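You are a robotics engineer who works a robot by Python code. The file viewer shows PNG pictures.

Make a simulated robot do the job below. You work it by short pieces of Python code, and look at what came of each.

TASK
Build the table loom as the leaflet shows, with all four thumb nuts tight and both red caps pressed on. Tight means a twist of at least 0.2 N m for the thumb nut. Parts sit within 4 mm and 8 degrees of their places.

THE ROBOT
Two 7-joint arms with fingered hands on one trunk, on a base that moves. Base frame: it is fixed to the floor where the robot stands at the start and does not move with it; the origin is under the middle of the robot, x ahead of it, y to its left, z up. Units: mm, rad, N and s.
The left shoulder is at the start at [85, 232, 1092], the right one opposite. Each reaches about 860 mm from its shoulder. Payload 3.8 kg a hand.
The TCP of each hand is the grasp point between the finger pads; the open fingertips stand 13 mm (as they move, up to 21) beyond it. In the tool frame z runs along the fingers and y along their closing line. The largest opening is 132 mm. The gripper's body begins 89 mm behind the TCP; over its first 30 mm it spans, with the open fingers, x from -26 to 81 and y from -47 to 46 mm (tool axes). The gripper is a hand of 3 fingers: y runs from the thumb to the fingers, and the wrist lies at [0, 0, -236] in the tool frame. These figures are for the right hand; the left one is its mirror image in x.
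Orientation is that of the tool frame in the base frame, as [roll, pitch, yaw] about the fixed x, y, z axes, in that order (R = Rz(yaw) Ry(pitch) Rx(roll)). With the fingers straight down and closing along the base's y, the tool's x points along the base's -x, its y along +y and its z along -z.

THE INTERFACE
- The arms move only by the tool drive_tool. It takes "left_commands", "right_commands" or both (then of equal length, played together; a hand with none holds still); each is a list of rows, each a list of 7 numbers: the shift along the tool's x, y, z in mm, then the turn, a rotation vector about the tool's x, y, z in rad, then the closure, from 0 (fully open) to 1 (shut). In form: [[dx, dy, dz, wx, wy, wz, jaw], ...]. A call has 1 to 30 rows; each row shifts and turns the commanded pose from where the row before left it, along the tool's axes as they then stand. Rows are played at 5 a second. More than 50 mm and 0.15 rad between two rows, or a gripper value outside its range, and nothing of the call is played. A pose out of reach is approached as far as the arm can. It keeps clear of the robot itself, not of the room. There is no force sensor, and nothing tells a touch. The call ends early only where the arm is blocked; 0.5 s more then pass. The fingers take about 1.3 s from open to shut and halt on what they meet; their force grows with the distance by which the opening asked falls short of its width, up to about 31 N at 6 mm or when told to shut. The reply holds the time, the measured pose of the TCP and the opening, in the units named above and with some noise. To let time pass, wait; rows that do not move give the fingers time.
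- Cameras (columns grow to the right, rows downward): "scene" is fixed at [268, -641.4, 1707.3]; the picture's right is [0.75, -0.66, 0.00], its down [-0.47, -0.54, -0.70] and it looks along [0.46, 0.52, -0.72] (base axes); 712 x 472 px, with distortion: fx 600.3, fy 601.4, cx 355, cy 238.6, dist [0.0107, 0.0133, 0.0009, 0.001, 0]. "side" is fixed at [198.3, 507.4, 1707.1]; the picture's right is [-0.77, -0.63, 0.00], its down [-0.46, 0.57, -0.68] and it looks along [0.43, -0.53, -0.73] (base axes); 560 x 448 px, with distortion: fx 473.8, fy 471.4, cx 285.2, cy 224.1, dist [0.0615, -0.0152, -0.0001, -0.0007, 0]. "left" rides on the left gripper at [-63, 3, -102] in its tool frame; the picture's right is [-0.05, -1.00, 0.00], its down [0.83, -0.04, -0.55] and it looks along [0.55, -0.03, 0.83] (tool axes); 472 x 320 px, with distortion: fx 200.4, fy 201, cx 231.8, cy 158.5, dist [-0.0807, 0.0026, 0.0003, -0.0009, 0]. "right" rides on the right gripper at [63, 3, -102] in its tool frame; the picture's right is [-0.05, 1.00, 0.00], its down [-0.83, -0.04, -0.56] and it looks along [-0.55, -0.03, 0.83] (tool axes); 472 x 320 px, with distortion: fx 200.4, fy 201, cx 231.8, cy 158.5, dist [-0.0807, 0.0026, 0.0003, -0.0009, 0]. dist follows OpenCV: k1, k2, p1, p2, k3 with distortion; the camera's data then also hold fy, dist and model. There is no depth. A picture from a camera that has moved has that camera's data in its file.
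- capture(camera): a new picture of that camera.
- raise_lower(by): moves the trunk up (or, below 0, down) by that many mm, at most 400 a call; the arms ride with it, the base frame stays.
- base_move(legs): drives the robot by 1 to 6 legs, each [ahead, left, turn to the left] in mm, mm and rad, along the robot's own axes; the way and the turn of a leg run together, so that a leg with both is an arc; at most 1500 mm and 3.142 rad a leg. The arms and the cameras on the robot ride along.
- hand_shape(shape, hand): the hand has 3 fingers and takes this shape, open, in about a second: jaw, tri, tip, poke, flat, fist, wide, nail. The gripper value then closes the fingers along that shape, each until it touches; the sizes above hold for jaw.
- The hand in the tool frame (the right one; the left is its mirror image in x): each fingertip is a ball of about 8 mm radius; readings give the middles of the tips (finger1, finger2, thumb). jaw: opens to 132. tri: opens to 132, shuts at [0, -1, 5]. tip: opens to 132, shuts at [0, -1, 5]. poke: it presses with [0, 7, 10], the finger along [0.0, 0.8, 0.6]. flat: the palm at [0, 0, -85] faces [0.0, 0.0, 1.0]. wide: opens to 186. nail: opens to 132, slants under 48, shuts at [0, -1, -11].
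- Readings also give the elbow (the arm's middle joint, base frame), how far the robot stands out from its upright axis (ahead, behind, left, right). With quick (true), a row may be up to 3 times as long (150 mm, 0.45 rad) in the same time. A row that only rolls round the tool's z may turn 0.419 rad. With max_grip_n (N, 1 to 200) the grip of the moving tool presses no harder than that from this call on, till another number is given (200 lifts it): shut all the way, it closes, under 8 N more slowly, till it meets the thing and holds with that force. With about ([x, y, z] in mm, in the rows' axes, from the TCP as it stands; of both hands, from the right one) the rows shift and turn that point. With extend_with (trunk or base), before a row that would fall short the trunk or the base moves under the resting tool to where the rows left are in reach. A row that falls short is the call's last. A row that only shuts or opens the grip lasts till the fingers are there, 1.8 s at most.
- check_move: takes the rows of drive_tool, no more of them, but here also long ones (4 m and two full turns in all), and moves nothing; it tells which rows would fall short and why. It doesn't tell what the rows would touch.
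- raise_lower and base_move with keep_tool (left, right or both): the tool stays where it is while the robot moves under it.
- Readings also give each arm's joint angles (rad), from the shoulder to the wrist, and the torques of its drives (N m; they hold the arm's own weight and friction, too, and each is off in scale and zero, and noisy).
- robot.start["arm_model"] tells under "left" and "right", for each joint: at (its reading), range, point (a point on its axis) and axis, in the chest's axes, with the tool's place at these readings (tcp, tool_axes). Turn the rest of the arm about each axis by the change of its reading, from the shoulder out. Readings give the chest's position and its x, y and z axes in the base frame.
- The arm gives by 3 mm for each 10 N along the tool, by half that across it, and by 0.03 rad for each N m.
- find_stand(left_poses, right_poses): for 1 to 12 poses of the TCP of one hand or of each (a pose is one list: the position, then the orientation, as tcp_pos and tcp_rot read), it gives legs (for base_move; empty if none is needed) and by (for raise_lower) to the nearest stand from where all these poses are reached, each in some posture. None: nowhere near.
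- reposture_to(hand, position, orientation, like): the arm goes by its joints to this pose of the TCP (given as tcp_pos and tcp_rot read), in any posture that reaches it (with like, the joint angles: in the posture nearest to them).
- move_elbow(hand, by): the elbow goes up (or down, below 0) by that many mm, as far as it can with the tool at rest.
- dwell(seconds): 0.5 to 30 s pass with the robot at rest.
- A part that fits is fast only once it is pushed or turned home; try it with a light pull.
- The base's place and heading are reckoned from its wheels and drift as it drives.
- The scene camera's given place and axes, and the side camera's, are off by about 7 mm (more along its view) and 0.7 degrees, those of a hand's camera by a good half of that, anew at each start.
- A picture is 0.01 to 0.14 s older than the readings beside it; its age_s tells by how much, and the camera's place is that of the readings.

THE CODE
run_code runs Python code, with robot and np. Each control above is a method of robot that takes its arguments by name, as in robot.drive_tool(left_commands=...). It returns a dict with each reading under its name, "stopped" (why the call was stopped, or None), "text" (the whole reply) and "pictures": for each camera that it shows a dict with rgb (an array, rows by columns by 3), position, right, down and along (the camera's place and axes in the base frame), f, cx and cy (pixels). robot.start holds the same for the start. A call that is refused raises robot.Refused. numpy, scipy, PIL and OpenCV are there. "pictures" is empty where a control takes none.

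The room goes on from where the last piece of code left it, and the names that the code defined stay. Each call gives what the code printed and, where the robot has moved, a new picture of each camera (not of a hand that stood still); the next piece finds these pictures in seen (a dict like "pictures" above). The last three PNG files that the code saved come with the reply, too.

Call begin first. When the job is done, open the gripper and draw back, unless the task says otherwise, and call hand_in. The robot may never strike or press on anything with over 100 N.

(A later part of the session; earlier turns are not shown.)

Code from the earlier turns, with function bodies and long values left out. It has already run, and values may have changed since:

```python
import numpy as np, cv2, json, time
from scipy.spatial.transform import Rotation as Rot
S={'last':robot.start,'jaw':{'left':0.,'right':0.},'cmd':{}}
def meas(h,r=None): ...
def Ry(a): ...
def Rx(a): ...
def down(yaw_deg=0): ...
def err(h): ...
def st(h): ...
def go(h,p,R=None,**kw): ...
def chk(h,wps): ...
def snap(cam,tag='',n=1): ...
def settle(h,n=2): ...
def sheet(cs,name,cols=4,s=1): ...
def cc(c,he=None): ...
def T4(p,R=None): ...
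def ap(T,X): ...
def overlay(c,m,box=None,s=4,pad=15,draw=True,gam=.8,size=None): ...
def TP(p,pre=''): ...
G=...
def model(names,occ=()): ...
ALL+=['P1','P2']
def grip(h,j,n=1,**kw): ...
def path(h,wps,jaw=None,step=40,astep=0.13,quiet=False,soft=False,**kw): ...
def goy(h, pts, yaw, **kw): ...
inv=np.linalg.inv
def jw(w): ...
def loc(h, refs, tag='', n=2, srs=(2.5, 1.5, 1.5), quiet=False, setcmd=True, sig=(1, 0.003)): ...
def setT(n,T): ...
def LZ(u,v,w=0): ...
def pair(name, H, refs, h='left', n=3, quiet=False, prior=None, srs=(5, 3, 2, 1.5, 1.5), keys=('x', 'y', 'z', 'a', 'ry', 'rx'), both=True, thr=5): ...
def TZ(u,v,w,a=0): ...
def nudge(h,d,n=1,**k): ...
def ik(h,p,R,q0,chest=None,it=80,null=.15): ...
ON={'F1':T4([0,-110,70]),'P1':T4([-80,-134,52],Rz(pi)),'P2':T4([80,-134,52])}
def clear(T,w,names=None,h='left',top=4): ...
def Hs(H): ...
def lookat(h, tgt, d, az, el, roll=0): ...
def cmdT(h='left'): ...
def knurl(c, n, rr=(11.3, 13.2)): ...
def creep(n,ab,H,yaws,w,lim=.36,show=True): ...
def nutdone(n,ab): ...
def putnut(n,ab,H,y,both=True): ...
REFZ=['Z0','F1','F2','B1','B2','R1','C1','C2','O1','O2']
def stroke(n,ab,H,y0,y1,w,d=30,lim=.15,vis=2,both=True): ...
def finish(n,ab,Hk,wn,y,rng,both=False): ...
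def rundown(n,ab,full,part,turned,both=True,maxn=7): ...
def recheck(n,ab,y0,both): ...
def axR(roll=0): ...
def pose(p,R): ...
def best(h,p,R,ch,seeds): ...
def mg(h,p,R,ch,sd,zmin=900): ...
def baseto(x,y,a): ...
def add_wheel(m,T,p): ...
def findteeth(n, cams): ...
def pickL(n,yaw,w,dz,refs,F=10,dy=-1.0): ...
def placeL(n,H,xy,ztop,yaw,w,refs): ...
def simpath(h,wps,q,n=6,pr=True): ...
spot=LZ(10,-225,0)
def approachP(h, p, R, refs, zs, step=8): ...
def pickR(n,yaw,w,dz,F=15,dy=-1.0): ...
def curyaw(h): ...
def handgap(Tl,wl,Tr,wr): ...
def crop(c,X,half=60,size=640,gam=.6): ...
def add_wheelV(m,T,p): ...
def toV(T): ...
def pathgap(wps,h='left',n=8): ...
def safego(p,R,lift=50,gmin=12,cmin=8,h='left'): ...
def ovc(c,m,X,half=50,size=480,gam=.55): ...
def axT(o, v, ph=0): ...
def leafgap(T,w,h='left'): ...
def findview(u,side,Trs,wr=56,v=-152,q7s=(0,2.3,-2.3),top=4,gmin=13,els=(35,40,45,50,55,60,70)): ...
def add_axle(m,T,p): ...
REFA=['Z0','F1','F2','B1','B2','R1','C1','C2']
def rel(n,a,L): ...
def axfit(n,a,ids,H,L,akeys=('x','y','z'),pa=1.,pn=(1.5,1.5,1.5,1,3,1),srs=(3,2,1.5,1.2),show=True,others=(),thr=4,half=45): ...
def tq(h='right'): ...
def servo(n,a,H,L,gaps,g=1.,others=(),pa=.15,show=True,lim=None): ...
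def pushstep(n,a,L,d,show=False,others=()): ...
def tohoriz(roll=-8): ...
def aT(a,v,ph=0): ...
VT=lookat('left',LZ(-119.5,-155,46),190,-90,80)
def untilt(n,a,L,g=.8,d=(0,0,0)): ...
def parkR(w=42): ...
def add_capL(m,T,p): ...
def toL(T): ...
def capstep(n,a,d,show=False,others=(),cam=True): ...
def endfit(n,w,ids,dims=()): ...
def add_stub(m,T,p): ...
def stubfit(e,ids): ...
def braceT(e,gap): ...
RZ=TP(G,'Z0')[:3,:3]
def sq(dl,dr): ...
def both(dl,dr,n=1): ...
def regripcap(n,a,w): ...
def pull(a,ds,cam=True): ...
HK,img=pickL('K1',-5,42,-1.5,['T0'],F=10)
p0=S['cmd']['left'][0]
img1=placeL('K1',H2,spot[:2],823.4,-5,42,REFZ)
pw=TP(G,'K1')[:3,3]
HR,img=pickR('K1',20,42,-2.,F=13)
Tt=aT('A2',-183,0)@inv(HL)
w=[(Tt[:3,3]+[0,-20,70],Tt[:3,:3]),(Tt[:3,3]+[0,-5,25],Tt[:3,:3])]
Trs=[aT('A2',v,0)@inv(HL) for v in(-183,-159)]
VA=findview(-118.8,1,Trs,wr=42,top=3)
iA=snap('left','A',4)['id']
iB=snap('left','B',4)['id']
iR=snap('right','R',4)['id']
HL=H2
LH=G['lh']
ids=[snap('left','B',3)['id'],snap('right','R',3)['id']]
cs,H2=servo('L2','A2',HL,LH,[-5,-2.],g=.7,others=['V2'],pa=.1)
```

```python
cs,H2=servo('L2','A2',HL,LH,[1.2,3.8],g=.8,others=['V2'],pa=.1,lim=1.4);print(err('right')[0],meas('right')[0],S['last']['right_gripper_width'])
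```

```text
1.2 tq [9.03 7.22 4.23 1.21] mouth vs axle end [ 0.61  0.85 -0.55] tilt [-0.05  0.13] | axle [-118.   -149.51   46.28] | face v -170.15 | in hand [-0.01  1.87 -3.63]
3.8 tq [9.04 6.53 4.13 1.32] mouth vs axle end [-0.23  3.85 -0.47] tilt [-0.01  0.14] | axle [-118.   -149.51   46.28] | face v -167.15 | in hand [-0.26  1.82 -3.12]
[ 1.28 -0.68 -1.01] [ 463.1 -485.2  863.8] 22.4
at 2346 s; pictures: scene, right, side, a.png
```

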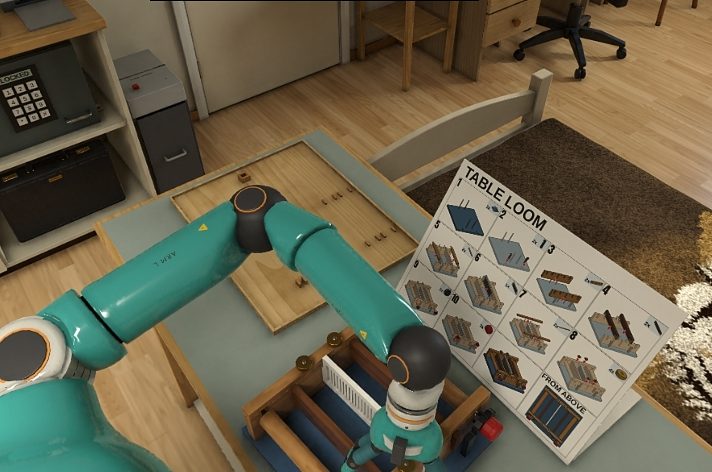

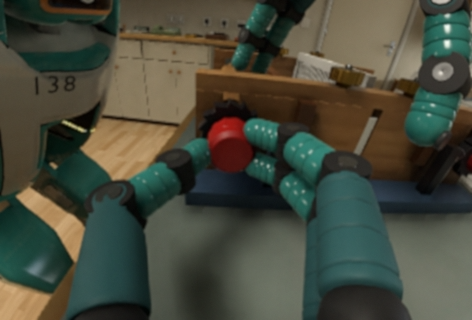

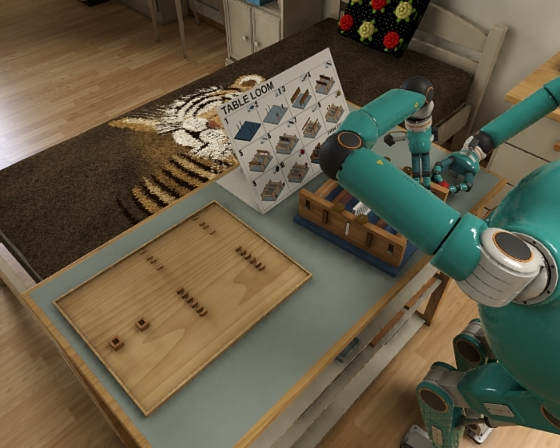

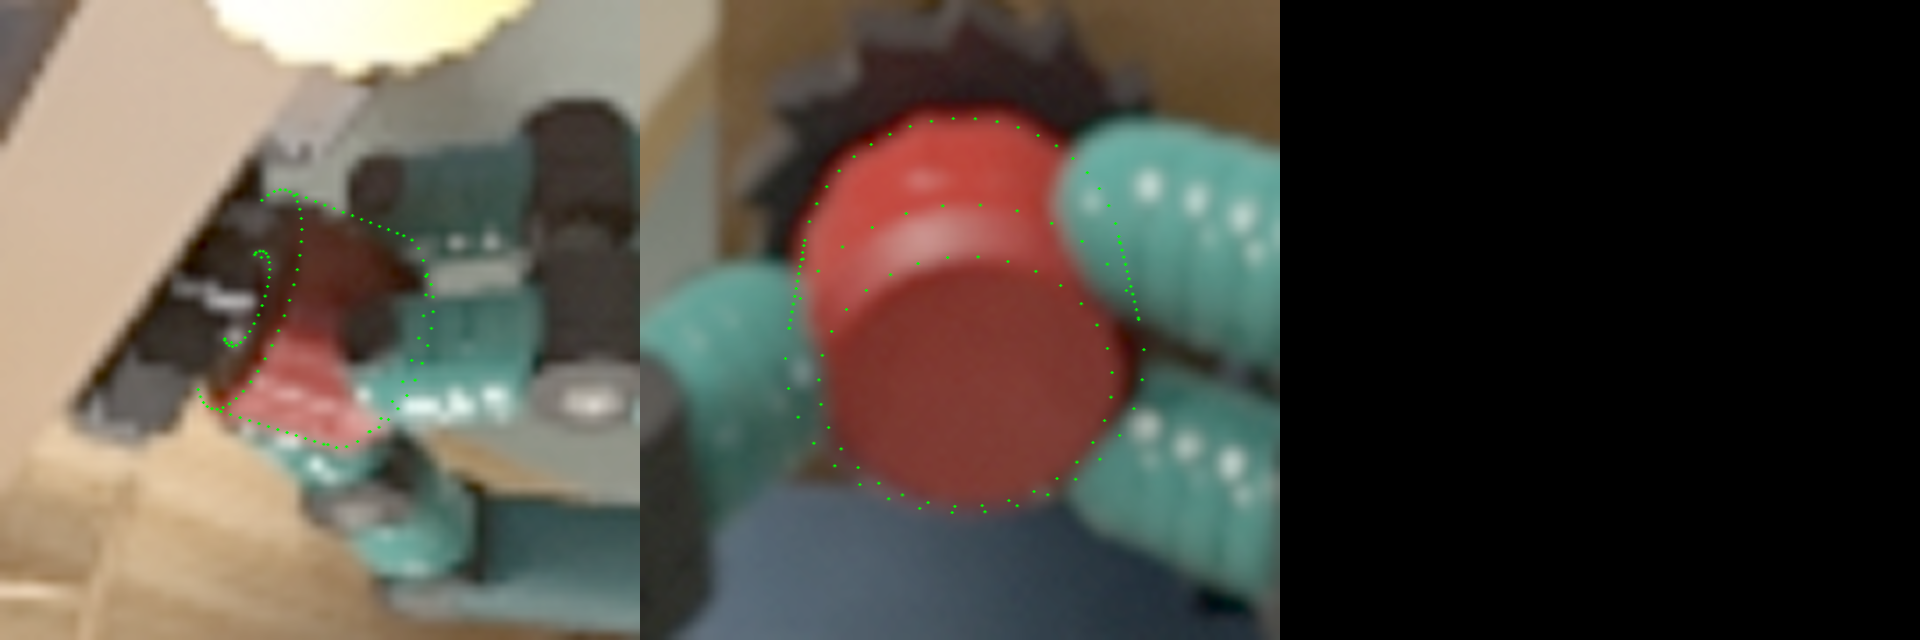

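```python
RA=TP(G,'A2')[:3,:3];ims=[]
for d in([.1,2.5,.3],[0,2.5,0],[0,2,0],[0,1.5,0],[0,1.3,0]):
    nudge('right',RA@np.array(d),1);settle('right',2);print(d,tq()[:4],err('right')[0].round(1),meas('right')[0],S['last']['right_gripper_width'])
    ims.append(crop(cc(snap('left','',3)),TP(G,'A2')[:3,3],40,size=480))
    if err('right')[0][1]<-2.6: break
sheet(ims,'a.png',3)
```

```text
[0.1, 2.5, 0.3] [9.31 6.72 4.48 1.64] [-0.7 -0.7 -0.7] [ 461.2 -482.7  864.4] 21.0
[0, 2.5, 0] [9.12 6.15 4.28 1.66] [-0.7 -0.2 -0.6] [ 461.1 -479.7  864.5] 21.0
[0, 2, 0] [9.64 6.73 4.6  1.29] [ 0.  -1.3 -0.4] [ 461.8 -478.8  864.7] 20.3
[0, 1.5, 0] [9.28 6.17 4.81 1.97] [ 0.  -2.4 -0.7] [ 461.8 -478.4  864.4] 20.3
[0, 1.3, 0] [9.24 5.45 4.38 2.56] [-0.1 -3.5 -0.8] [ 461.6 -478.2  864.3] 20.3
at 2351 s; pictures: scene, right, side, a.png
```

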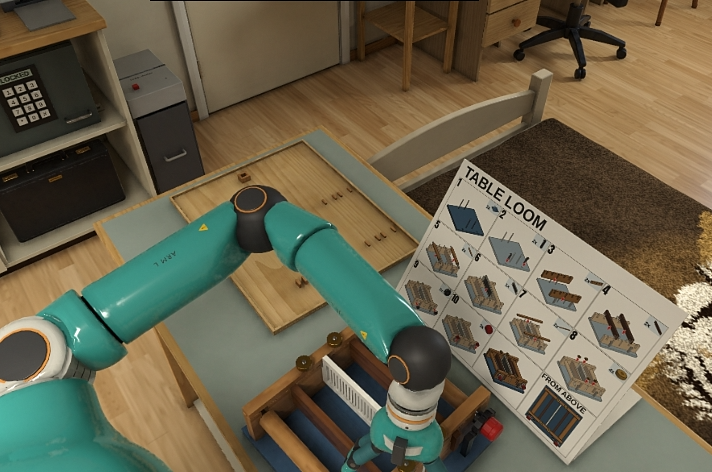

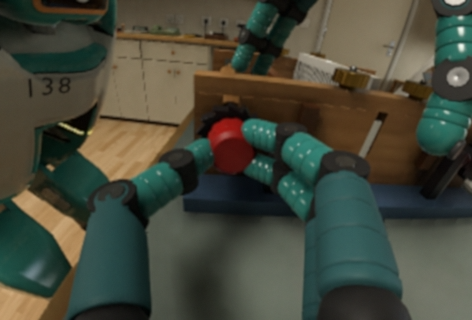

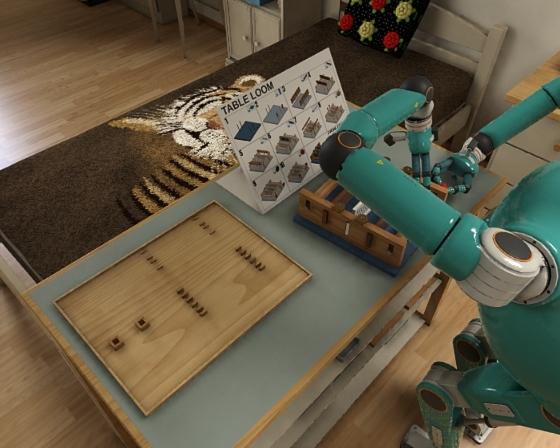

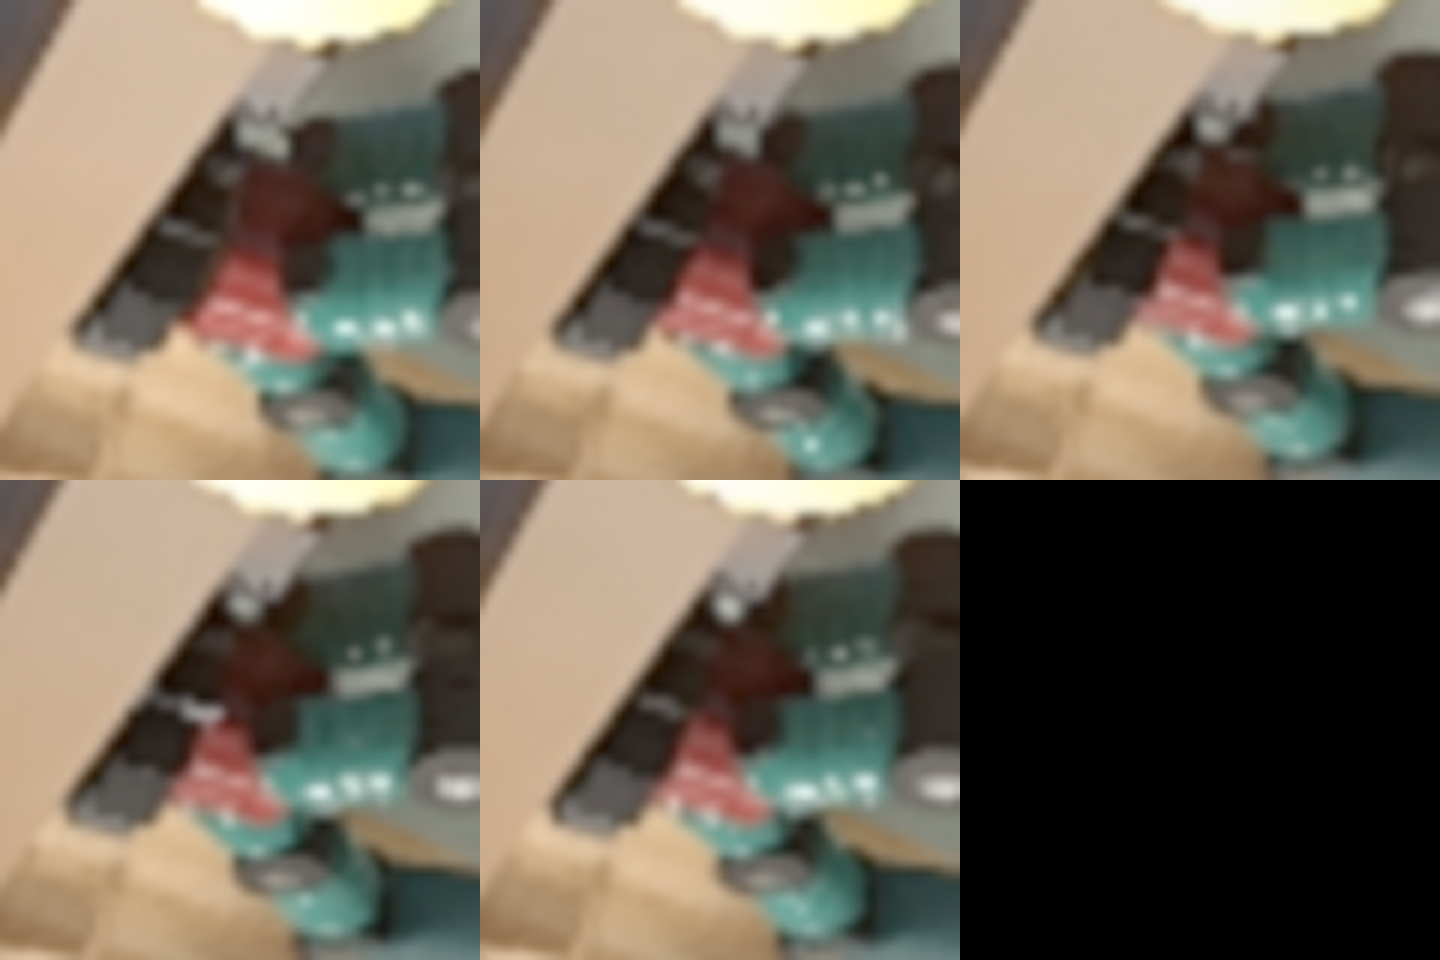

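```python
nudge('right',RA@np.array([0,-2.2,0]),1);settle('right',1)
grip('right',jw(44),1,max_grip_n=8);settle('right',1)
nudge('right',RA@np.array([0,-30,0]),5);settle('right',1)
setT('L2',aT('A2',-160))
VT2=lookat('left',LZ(-118.5,-146,46),185,180,80);print(handgap(T4(*VT2),131,cmdT('right'),50),ik('left',*VT2,S['last']['left_joint angles'])[1:3])
safego(*VT2,lift=25);i2=snap('left','T',4)['id'];i3=snap('right','R',3)['id']
cs=endfit('L2','V2',[i2,i3])
ON['L2']=inv(TP(G,'Z0'))@TP(G,'L2');ON['V2']=inv(TP(G,'Z0'))@TP(G,'V2');ALL.append('L2')
setT('E2',TZ(-119.3,124.4,45.8))
def braceT(e,gap):
    R=TP(G,'Z0')[:3,:3]@Rx(np.radians(-12))@down(90);c=ap(TP(G,e),[0,8+gap,0]);return T4(c-R@np.array([12,2,4.]),R)
for p_,R_ in((LZ(-118,150,160),down(90)),(LZ(-118,165,85),down(90)),(braceT('E2',0)[:3,3],braceT('E2',0)[:3,:3])): print(ik('left',p_,R_,[2.14,1.23,-1.58,1.68,-1.31,1.45,0.99]))
```

```text
(33.6, 'thumb', 'finger') (True, np.float64(0.47474145058223494))
L2 [-117.75 -160.25   46.45] tilt [0.  0.3]
V2 [-118.51 -137.33   45.39] tilt [-0.6  2.6]
{} shift [[0.4, 0.0, 1.3], [-1.2, 1.2, 2.1]]
(array([ 2.27,  1.47, -1.25,  2.47, -1.04,  1.55,  1.62]), True, np.float64(0.03981603207230222), array([ 447.76,  129.27, 1205.88]))
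(array([ 2.12,  1.5 , -1.38,  2.51, -1.3 ,  1.42,  1.63]), np.False_, np.float64(0.0), array([ 446.77,  142.84, 1177.71]))
(array([ 1.92,  1.6 , -1.38,  2.51, -1.47,  1.16,  1.57]), np.False_, np.float64(0.0), array([ 423.16,  168.86, 1153.47]))
at 2357 s; pictures: scene, right, left, side, a.png
```

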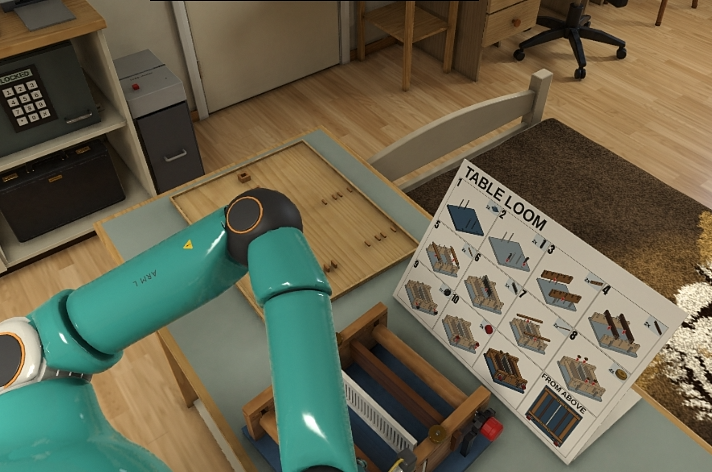

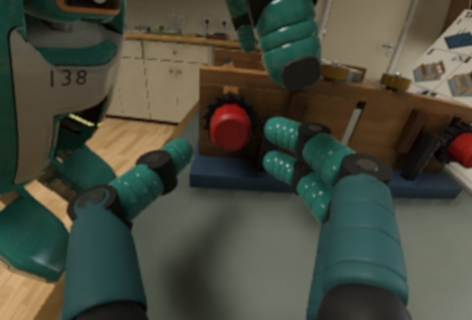

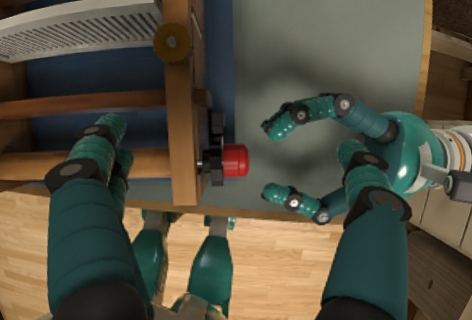

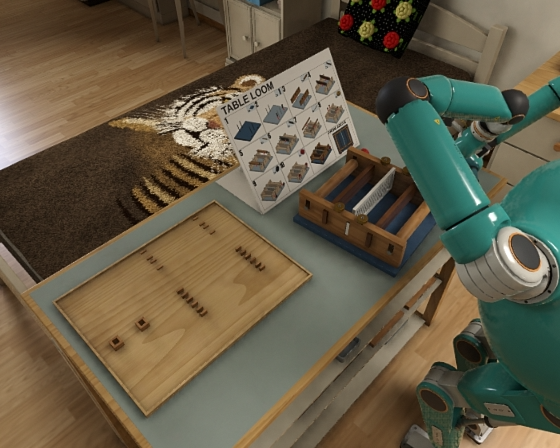

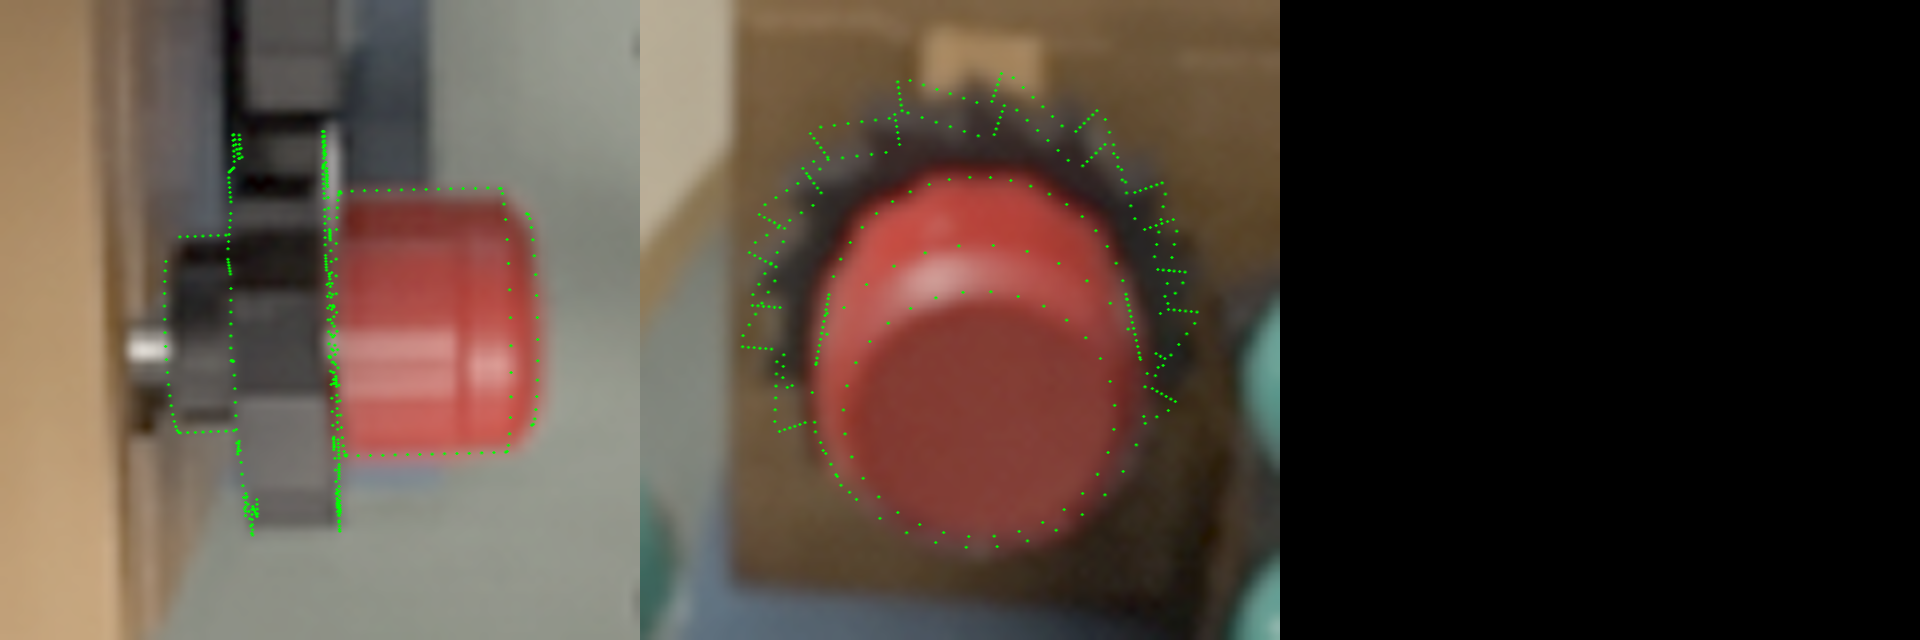

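```python
def braceT(e,gap,lean=28):
    R=TP(G,'Z0')[:3,:3]@Ry(np.radians(lean))@Rx(np.radians(-12))@down(90);c=ap(TP(G,e),[0,8+gap,0]);return T4(c-R@np.array([12,2,4.]),R)
Tb=braceT('E2',0);Rb=Tb[:3,:3];print(clear(Tb,0,top=4))
p0,R0=S['cmd']['left']
w=[(p0+[0,0,60],R0),(LZ(-30,0,185),down(60)),(LZ(-50,160,170),Rb),(Tb[:3,3]+RZ@[15,35,60],Rb),(Tb[:3,3]+RZ@[0,25,15],Rb)]
print(simpath('left',[(p0,R0)]+w+[(Tb[:3,3],Rb)],np.array(S['last']['left_joint angles']))[:2]);print(pathgap(w))
chk('left',w+[(Tb[:3,3],Rb)]);
```

```text
[(-1.4, 'O2', 'finger'), (6.0, 'C1', 'finger'), (6.0, 'F2', 'finger'), (10.2, 'O2', 'thumb')]
[ 478. -467.  988.] [ 2.57  0.4  -1.39  1.88 -1.45  1.57  0.51] True 0.4 [ 503. -198. 1254.]
[ 548. -318. 1004.] [ 2.41  0.94 -1.43  1.91 -1.11  1.54  1.05] True 0.46 [ 523.  -20. 1235.]
[ 526. -158.  989.] [ 2.2   1.46 -1.5   1.92 -0.73  1.61  1.1 ] True 0.39 [ 454.  132. 1187.]
[ 474. -139.  925.] [ 2.07  1.6  -1.52  2.18 -0.82  1.45  1.1 ] True 0.33 [ 425.  163. 1169.]
[ 459. -149.  880.] [ 1.97  1.56 -1.54  2.25 -0.92  1.33  1.14] True 0.27 [ 434.  161. 1153.]
[ 459. -174.  865.] [ 1.93  1.47 -1.52  2.24 -0.97  1.27  1.2 ] True 0.27 [ 457.  145. 1142.]
(True, np.float64(0.27))
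((39.7, 'thumb', 'finger'), (28.9, 'C2', 'finger'))
every row is in reach
left fingertips at the last pose, as now bent (base frame): [[394.0, -165.0, 893.0], [396.0, -188.0, 897.0], [527.0, -175.0, 827.0]]
at 2357 s; pictures: scene, side
```

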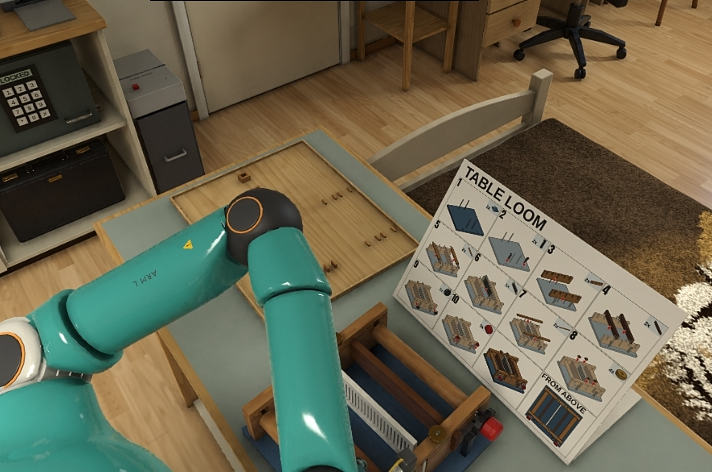

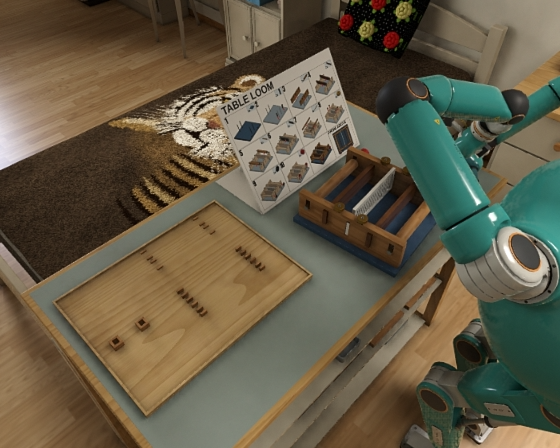

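```python
path('left',w[:4],quiet=True);settle('left',1);st('left')
j1=snap('left','E',4)['id'];cs=stubfit('E2',[j1]);im0=ovc(cs[0],model(['E2']+REFA)(G),TP(G,'E2')[:3,3],half=40,size=640)
grip('left',1,1,max_grip_n=25);print(S['last']['left_fingertips'])
Tb=braceT('E2',10);path('left',[(Tb[:3,3]+[0,8,20],Tb[:3,:3]),(Tb[:3,3],Tb[:3,:3])],step=10,quiet=True);settle('left',1)
c,T=loc('left',REFA,srs=(4,2.5,1.5),setcmd=False);S['cmd']['left']=(T[:3,3].copy(),S['cmd']['left'][1])
Tb=braceT('E2',4);go('left',Tb[:3,3],Tb[:3,:3],step=4,quiet=True);settle('left',1)
c,T=loc('left',REFA,setcmd=False);S['cmd']['left']=(T[:3,3].copy(),S['cmd']['left'][1])
print('tip vs end',ap(inv(TP(G,'E2'))@T,[12,2,4]))
grip('right',1,1,max_grip_n=25);print(S['last']['right_fingertips'])
cr,Tr=loc('right',REFA+['L2'],srs=(4,2.5,1.5),setcmd=False);print('cap top in tool',ap(inv(Tr),TP(G,'L2')[:3,3]))
sheet([im0,overlay(c,model(['E2']+REFA)(G),box=(160,80,320,240),size=(640,640),gam=.6),overlay(cr,model(['L2']+REFA)(G),box=(160,70,320,230),size=(640,640),gam=.6)],'a.png',3)
```

```text
left pos [ 477.1 -138.9  923.4] err [ 3.53  0.31 -1.72] [ 0.07 -0.29 -0.25] w 130.1 q [ 2.09  1.59 -1.54  2.17 -0.83  1.45  1.1 ] t 2362.2
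E2 [-118.61  124.83   45.69] shift [[-1.5, -0.9, 0.1]]
[[-12.7, 3.6, 5.1], [11.4, 3.7, 5.1], [0.2, -8.3, 2.1]]
 | med 0.3 [253]
vis [ 462.34 -165.88  864.01] -cmd [ 2.66 -1.86 -0.99] [ 0.13 -0.25 -0.23] -meas [-2.66 -0.48  0.01]
 | med 0.23 [255]
vis [ 459.7  -170.39  864.99] -cmd [-0.08 -0.38 -0.02] [ 0.11 -0.35 -0.22] -meas [-1.1  -1.59  0.89]
tip vs end [-0.13 11.64 -0.05]
[[11.7, 2.7, 4.1], [-11.9, 3.0, 3.4], [0.2, -1.8, 1.9]]
 | med 0.5 [541]
vis [ 462.11 -506.22  866.09] -cmd [-0.24  0.7   0.98] [ 0.03 -0.24 -0.09] -meas [-1.99  1.58  1.89]
cap top in tool [-1.05  1.31 26.55]
at 2373 s; pictures: scene, right, left, side, a.png
```

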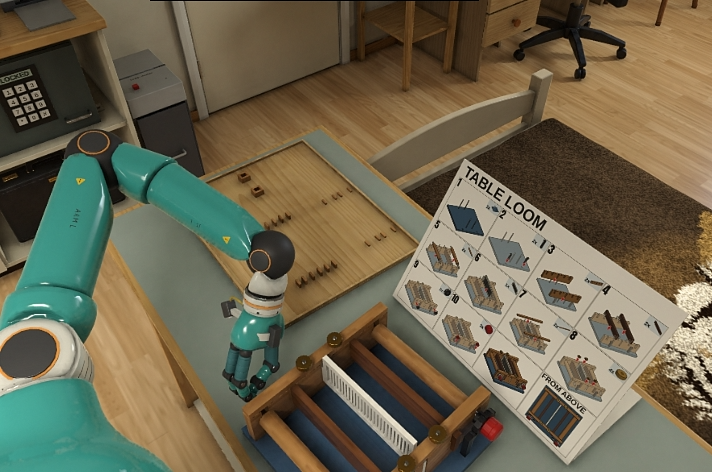

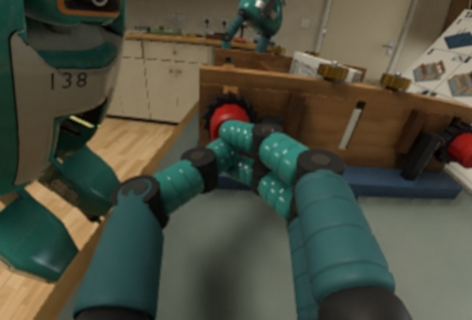

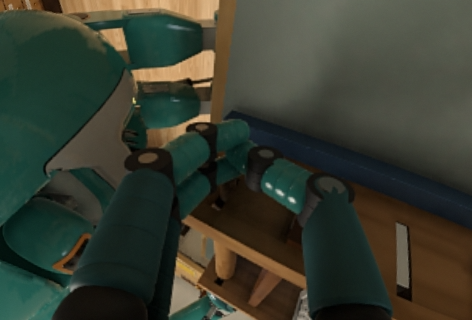

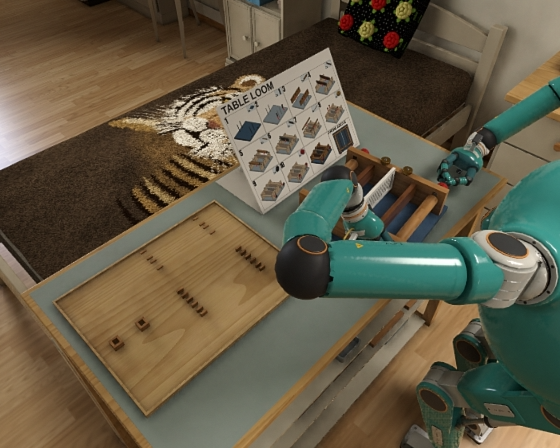

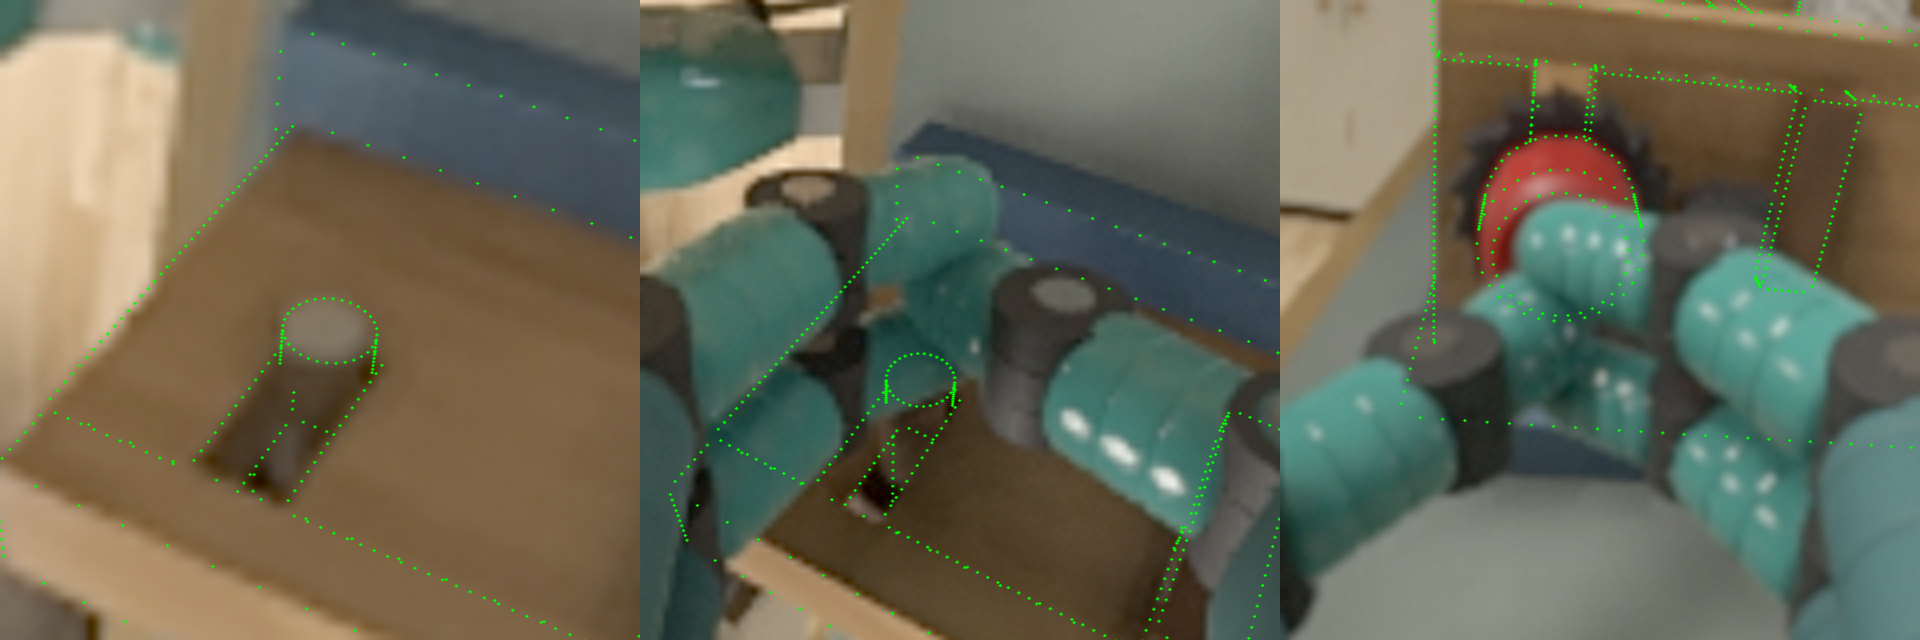

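```python
sq([0,0,0],[1.2,11,-.8])
sq([0,-2,0],[0,2,0]);sq([0,-2,0],[0,0,0]);sq([0,-1.5,0],[0,1.5,0]);sq([0,0,0],[0,1.5,0]);sq([0,-1.3,0],[0,1.3,0])
```

```text
L [ 460.7 -168.7  864. ] lag 1.7 [10.36  2.99  4.91 -0.08] [12.3, 0.2, 3.3] | R [ 464.8 -496.3  862.9] lag -0.4 [9.08 6.97 4.18 1.31] [0.0, -0.9, 1.4] | span 327.6
L [ 460.4 -171.1  864.9] lag 1.3 [10.43  2.68  4.59 -0.13] [12.3, 0.2, 3.3] | R [ 463.6 -494.5  864.1] lag -0.6 [8.81 6.99 4.11 1.01] [0.0, -0.9, 1.4] | span 323.4
L [ 461.2 -173.4  864.9] lag 1.0 [10.8   2.87  4.9  -0.22] [12.3, 0.2, 3.3] | R [ 463.6 -494.6  864.1] lag -0.7 [8.78 6.6  3.94 1.35] [0.0, -0.9, 1.4] | span 321.2
L [ 460.9 -175.5  865.8] lag 0.4 [10.27  3.02  5.07 -0.32] [12.3, 0.2, 3.3] | R [ 464.  -493.9  863.2] lag -1.5 [8.76 6.84 4.12 1.37] [0.0, -0.9, 1.4] | span 318.4
L [ 460.9 -175.5  865.8] lag 0.4 [10.87  2.47  5.09 -0.44] [12.3, 0.2, 3.3] | R [ 464.4 -492.3  864.2] lag -1.4 [9.28 5.97 4.45 1.81] [0.0, -0.9, 1.4] | span 316.8
L [ 461.4 -175.9  864.4] lag 1.3 [11.11  2.21  5.45 -0.19] [12.3, 0.2, 3.3] | R [ 464.2 -492.2  864.2] lag -2.6 [8.87 5.37 4.37 2.4 ] [0.0, -0.9, 1.4] | span 316.3
at 2381 s; pictures: scene, right, left, side
```

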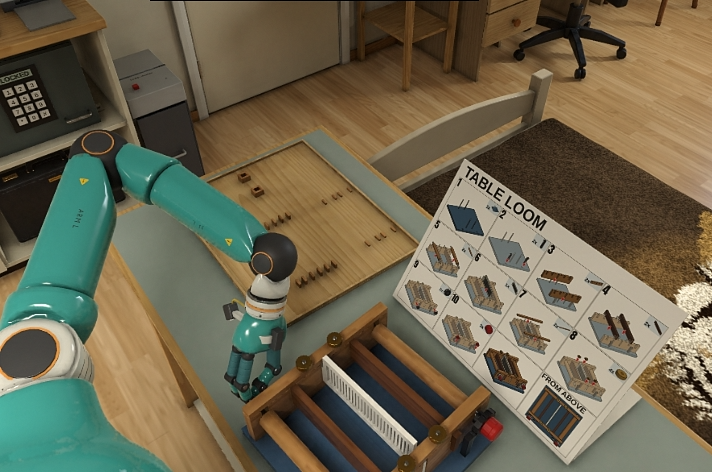

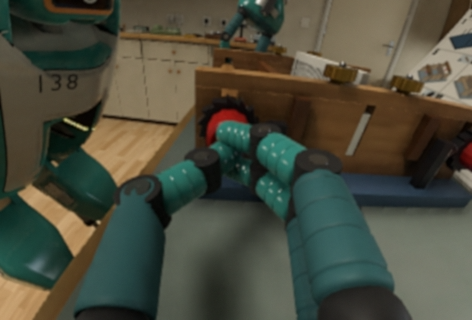

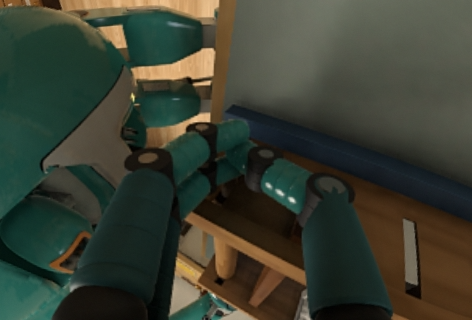

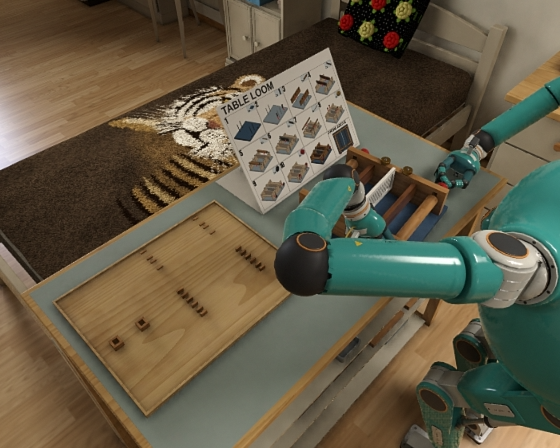

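```python
sq([0,-1.2,0],[0,1.4,0]);sq([0,0,0],[0,1.4,0]);sq([0,-1.2,0],[0,1.4,0]);sq([0,-1.1,0],[0,1.4,0]);sq([0,0,0],[0,1.3,0])
el,er=err('left')[0][1],err('right')[0][1]
both([0,el*.75,0],[0,er*.75,0],3);sq([0,0,0],[0,0,0])
both([0,12,0],[0,-28,0],6);sq([0,0,0],[0,0,0])
```

```text
L [ 461.3 -176.   864.4] lag 2.4 [11.19  1.89  5.46 -0.3 ] [12.3, 0.2, 3.3] | R [ 464.4 -492.1  864.2] lag -3.9 [9.15 4.38 4.48 2.71] [0.0, -0.9, 1.4] | span 316.1
L [ 461.3 -176.   864.4] lag 2.4 [11.16  1.34  5.59 -0.36] [12.3, 0.2, 3.3] | R [ 464.5 -492.   864.1] lag -5.2 [9.13 3.94 4.46 3.45] [0.0, -0.9, 1.4] | span 316.0
L [ 461.1 -176.1  864.4] lag 3.5 [11.64  0.72  6.21 -0.34] [12.3, 0.2, 3.3] | R [ 464.5 -491.9  864.1] lag -6.5 [9.17 2.09 4.32 4.65] [0.0, -0.9, 1.4] | span 315.8
L [ 461.  -176.1  864.4] lag 4.6 [11.85  0.52  6.43 -0.18] [12.3, 0.2, 3.3] | R [ 463.3 -491.2  862.8] lag -7.2 [10.18  1.24  4.69  4.5 ] [0.0, -0.9, 1.4] | span 315.1
L [ 461.  -176.1  864.4] lag 4.6 [11.97  0.71  6.57 -0.35] [12.3, 0.2, 3.3] | R [ 463.2 -491.2  862.8] lag -8.5 [9.7  0.63 4.87 5.22] [0.0, -0.9, 1.4] | span 315.1
None
L [ 461.  -175.8  864.5] lag 1.4 [10.73  2.36  5.31 -0.12] [12.3, 0.2, 3.3] | R [ 463.2 -491.3  863.2] lag -2.2 [9.91 4.64 4.9  2.84] [0.0, -0.3, 1.5] | span 315.5
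None
L [ 459.8 -163.7  865.9] lag 1.6 [10.37  2.77  4.41 -0.3 ] [12.3, 0.2, 3.3] | R [ 463.1 -518.8  861.2] lag -1.7 [9.09 6.61 4.2  1.19] [0.0, -0.3, 1.5] | span 355.1
at 2390 s; pictures: scene, right, left, side
```

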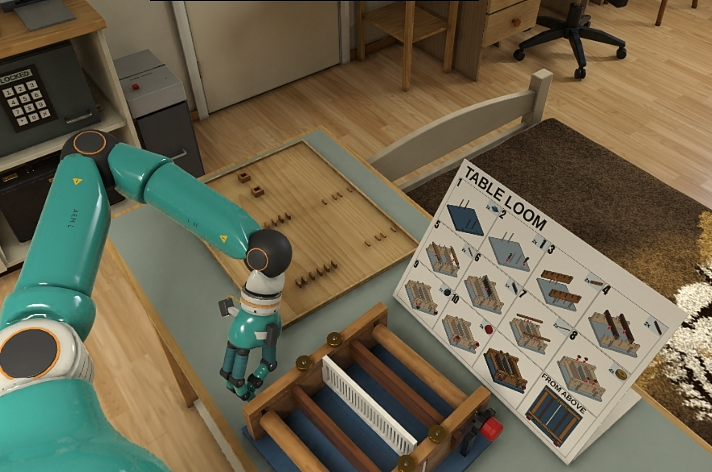

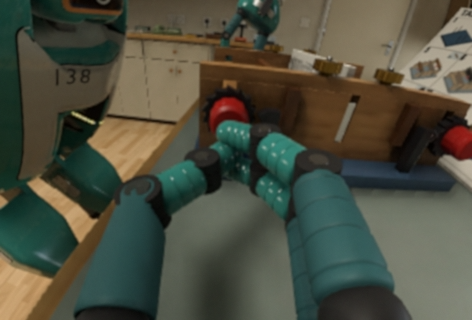

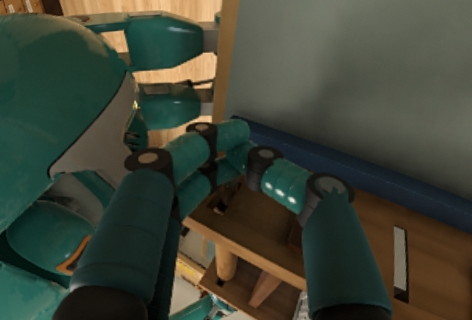

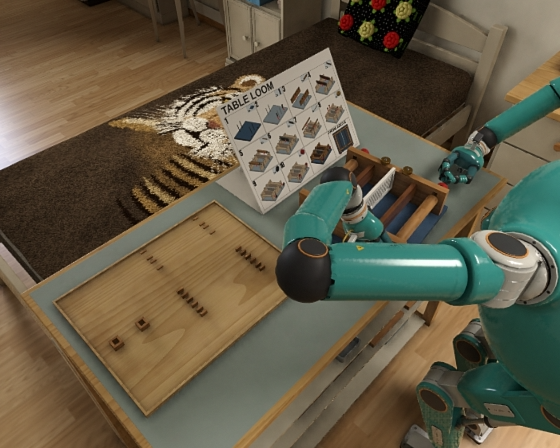

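```python
path('left',[w[3],w[2]],quiet=True);grip('left',0,1)
path('left',[w[1],(VT2[0]+[0,0,60],VT2[1])],quiet=True);safego(*VT2,lift=20)
grip('right',jw(44),1);settle('right',1)
i2=snap('left','T',4)['id'];i3=snap('right','R',3)['id']
cs=endfit('L2','V2',[i2,i3])
regripcap('L2','A2','V2');pull('A2',[-1.5,-1.2,-1.1])
```

```text
L2 [-117.83 -160.17   46.02] tilt [-1.   0.6]
V2 [-118.9  -138.01   45.78] tilt [-0.9  2.1]
{} shift [[0.6, 0.8, 1.8], [-0.9, 2.3, 1.7]]
cap in tool [ 1.09  0.6  36.58]
cap in tool [-0.33  1.63  8.21]
cap in tool [ 0.71  1.7  -1.79] [8.79 6.78 4.05 1.37] [ 0.1 -0.7 -1.3]
23.0 [9.24 6.83 4.48 1.4 ] [-0.  -0.7 -1.4] [ 462.5 -479.   863.9]
-1.5 [9.44 6.48 4.34 0.58] [ 0.4  0.5 -1.4] [ 462.9 -479.3  863.9] 22.6
-1.2 [9.14 6.75 4.28 0.62] [ 0.7  1.2 -1. ] [ 463.3 -479.8  864.3] 22.5
-1.1 [8.92 7.81 3.97 0.09] [-0.2  1.3 -1.7] [ 462.4 -480.8  863.6] 22.3
at 2408 s; pictures: scene, right, left, side, a.png
```

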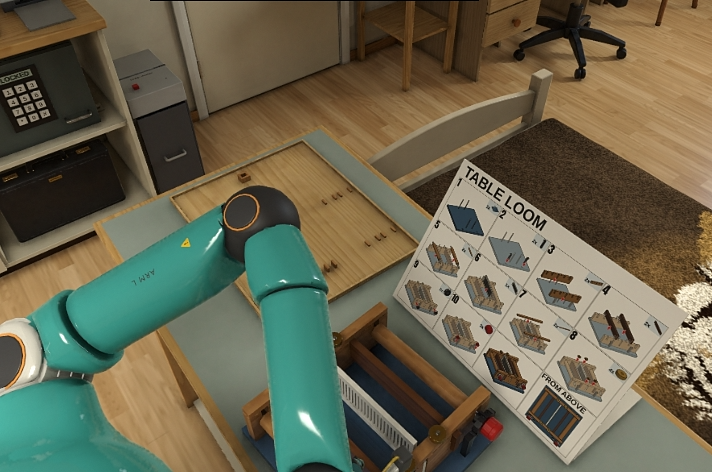

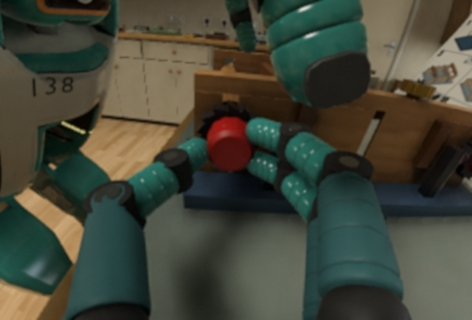

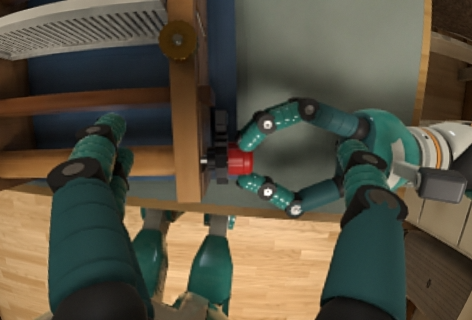

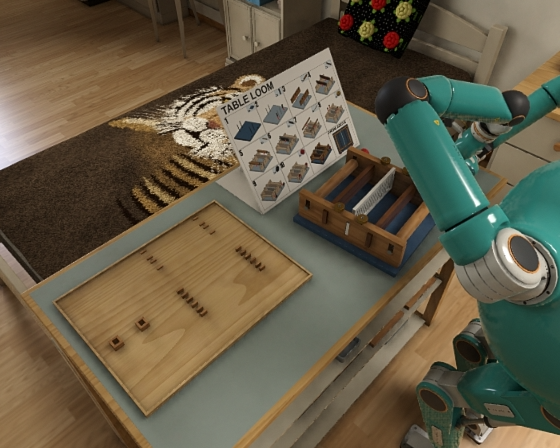

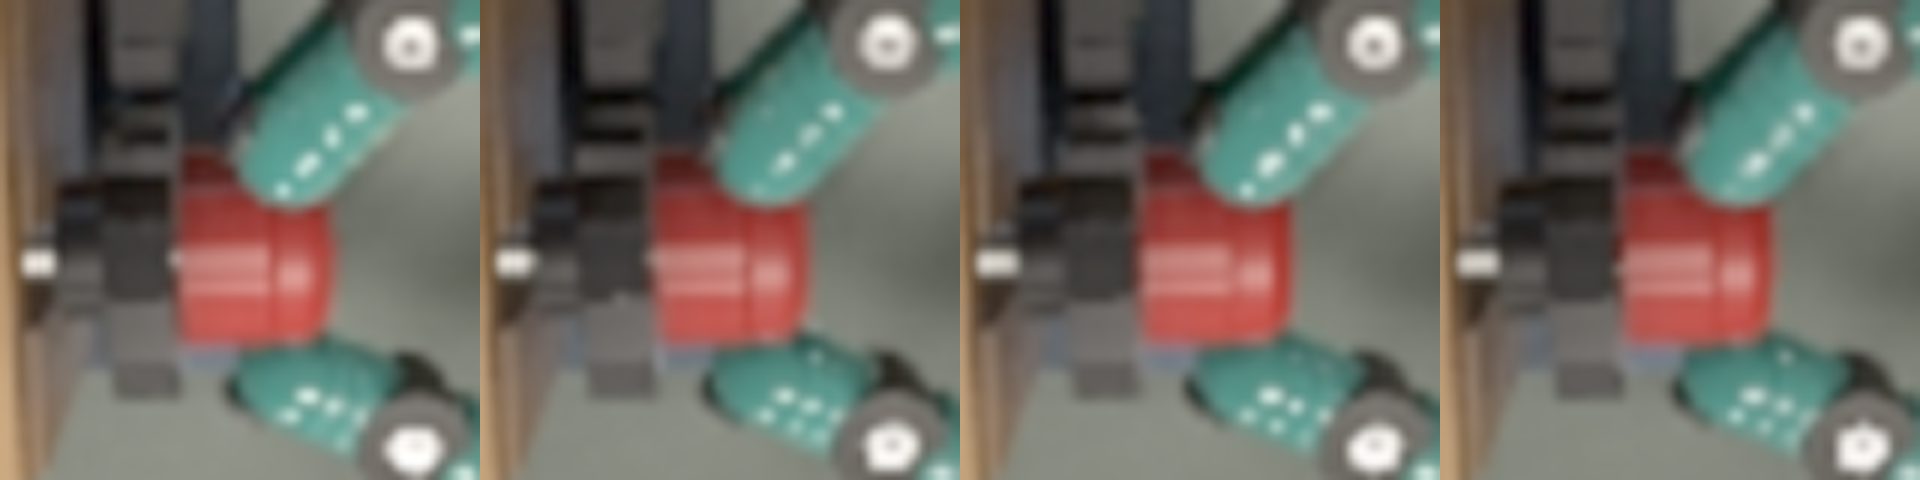

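```python
pull('A2',[-1.1])
```

```text
-1.1 [ 8.81  8.33  4.16 -0.11] [-0.3  2.2 -1.7] [ 462.3 -481.   863.6] 22.2
at 2408 s; pictures: scene, side, a.png
```

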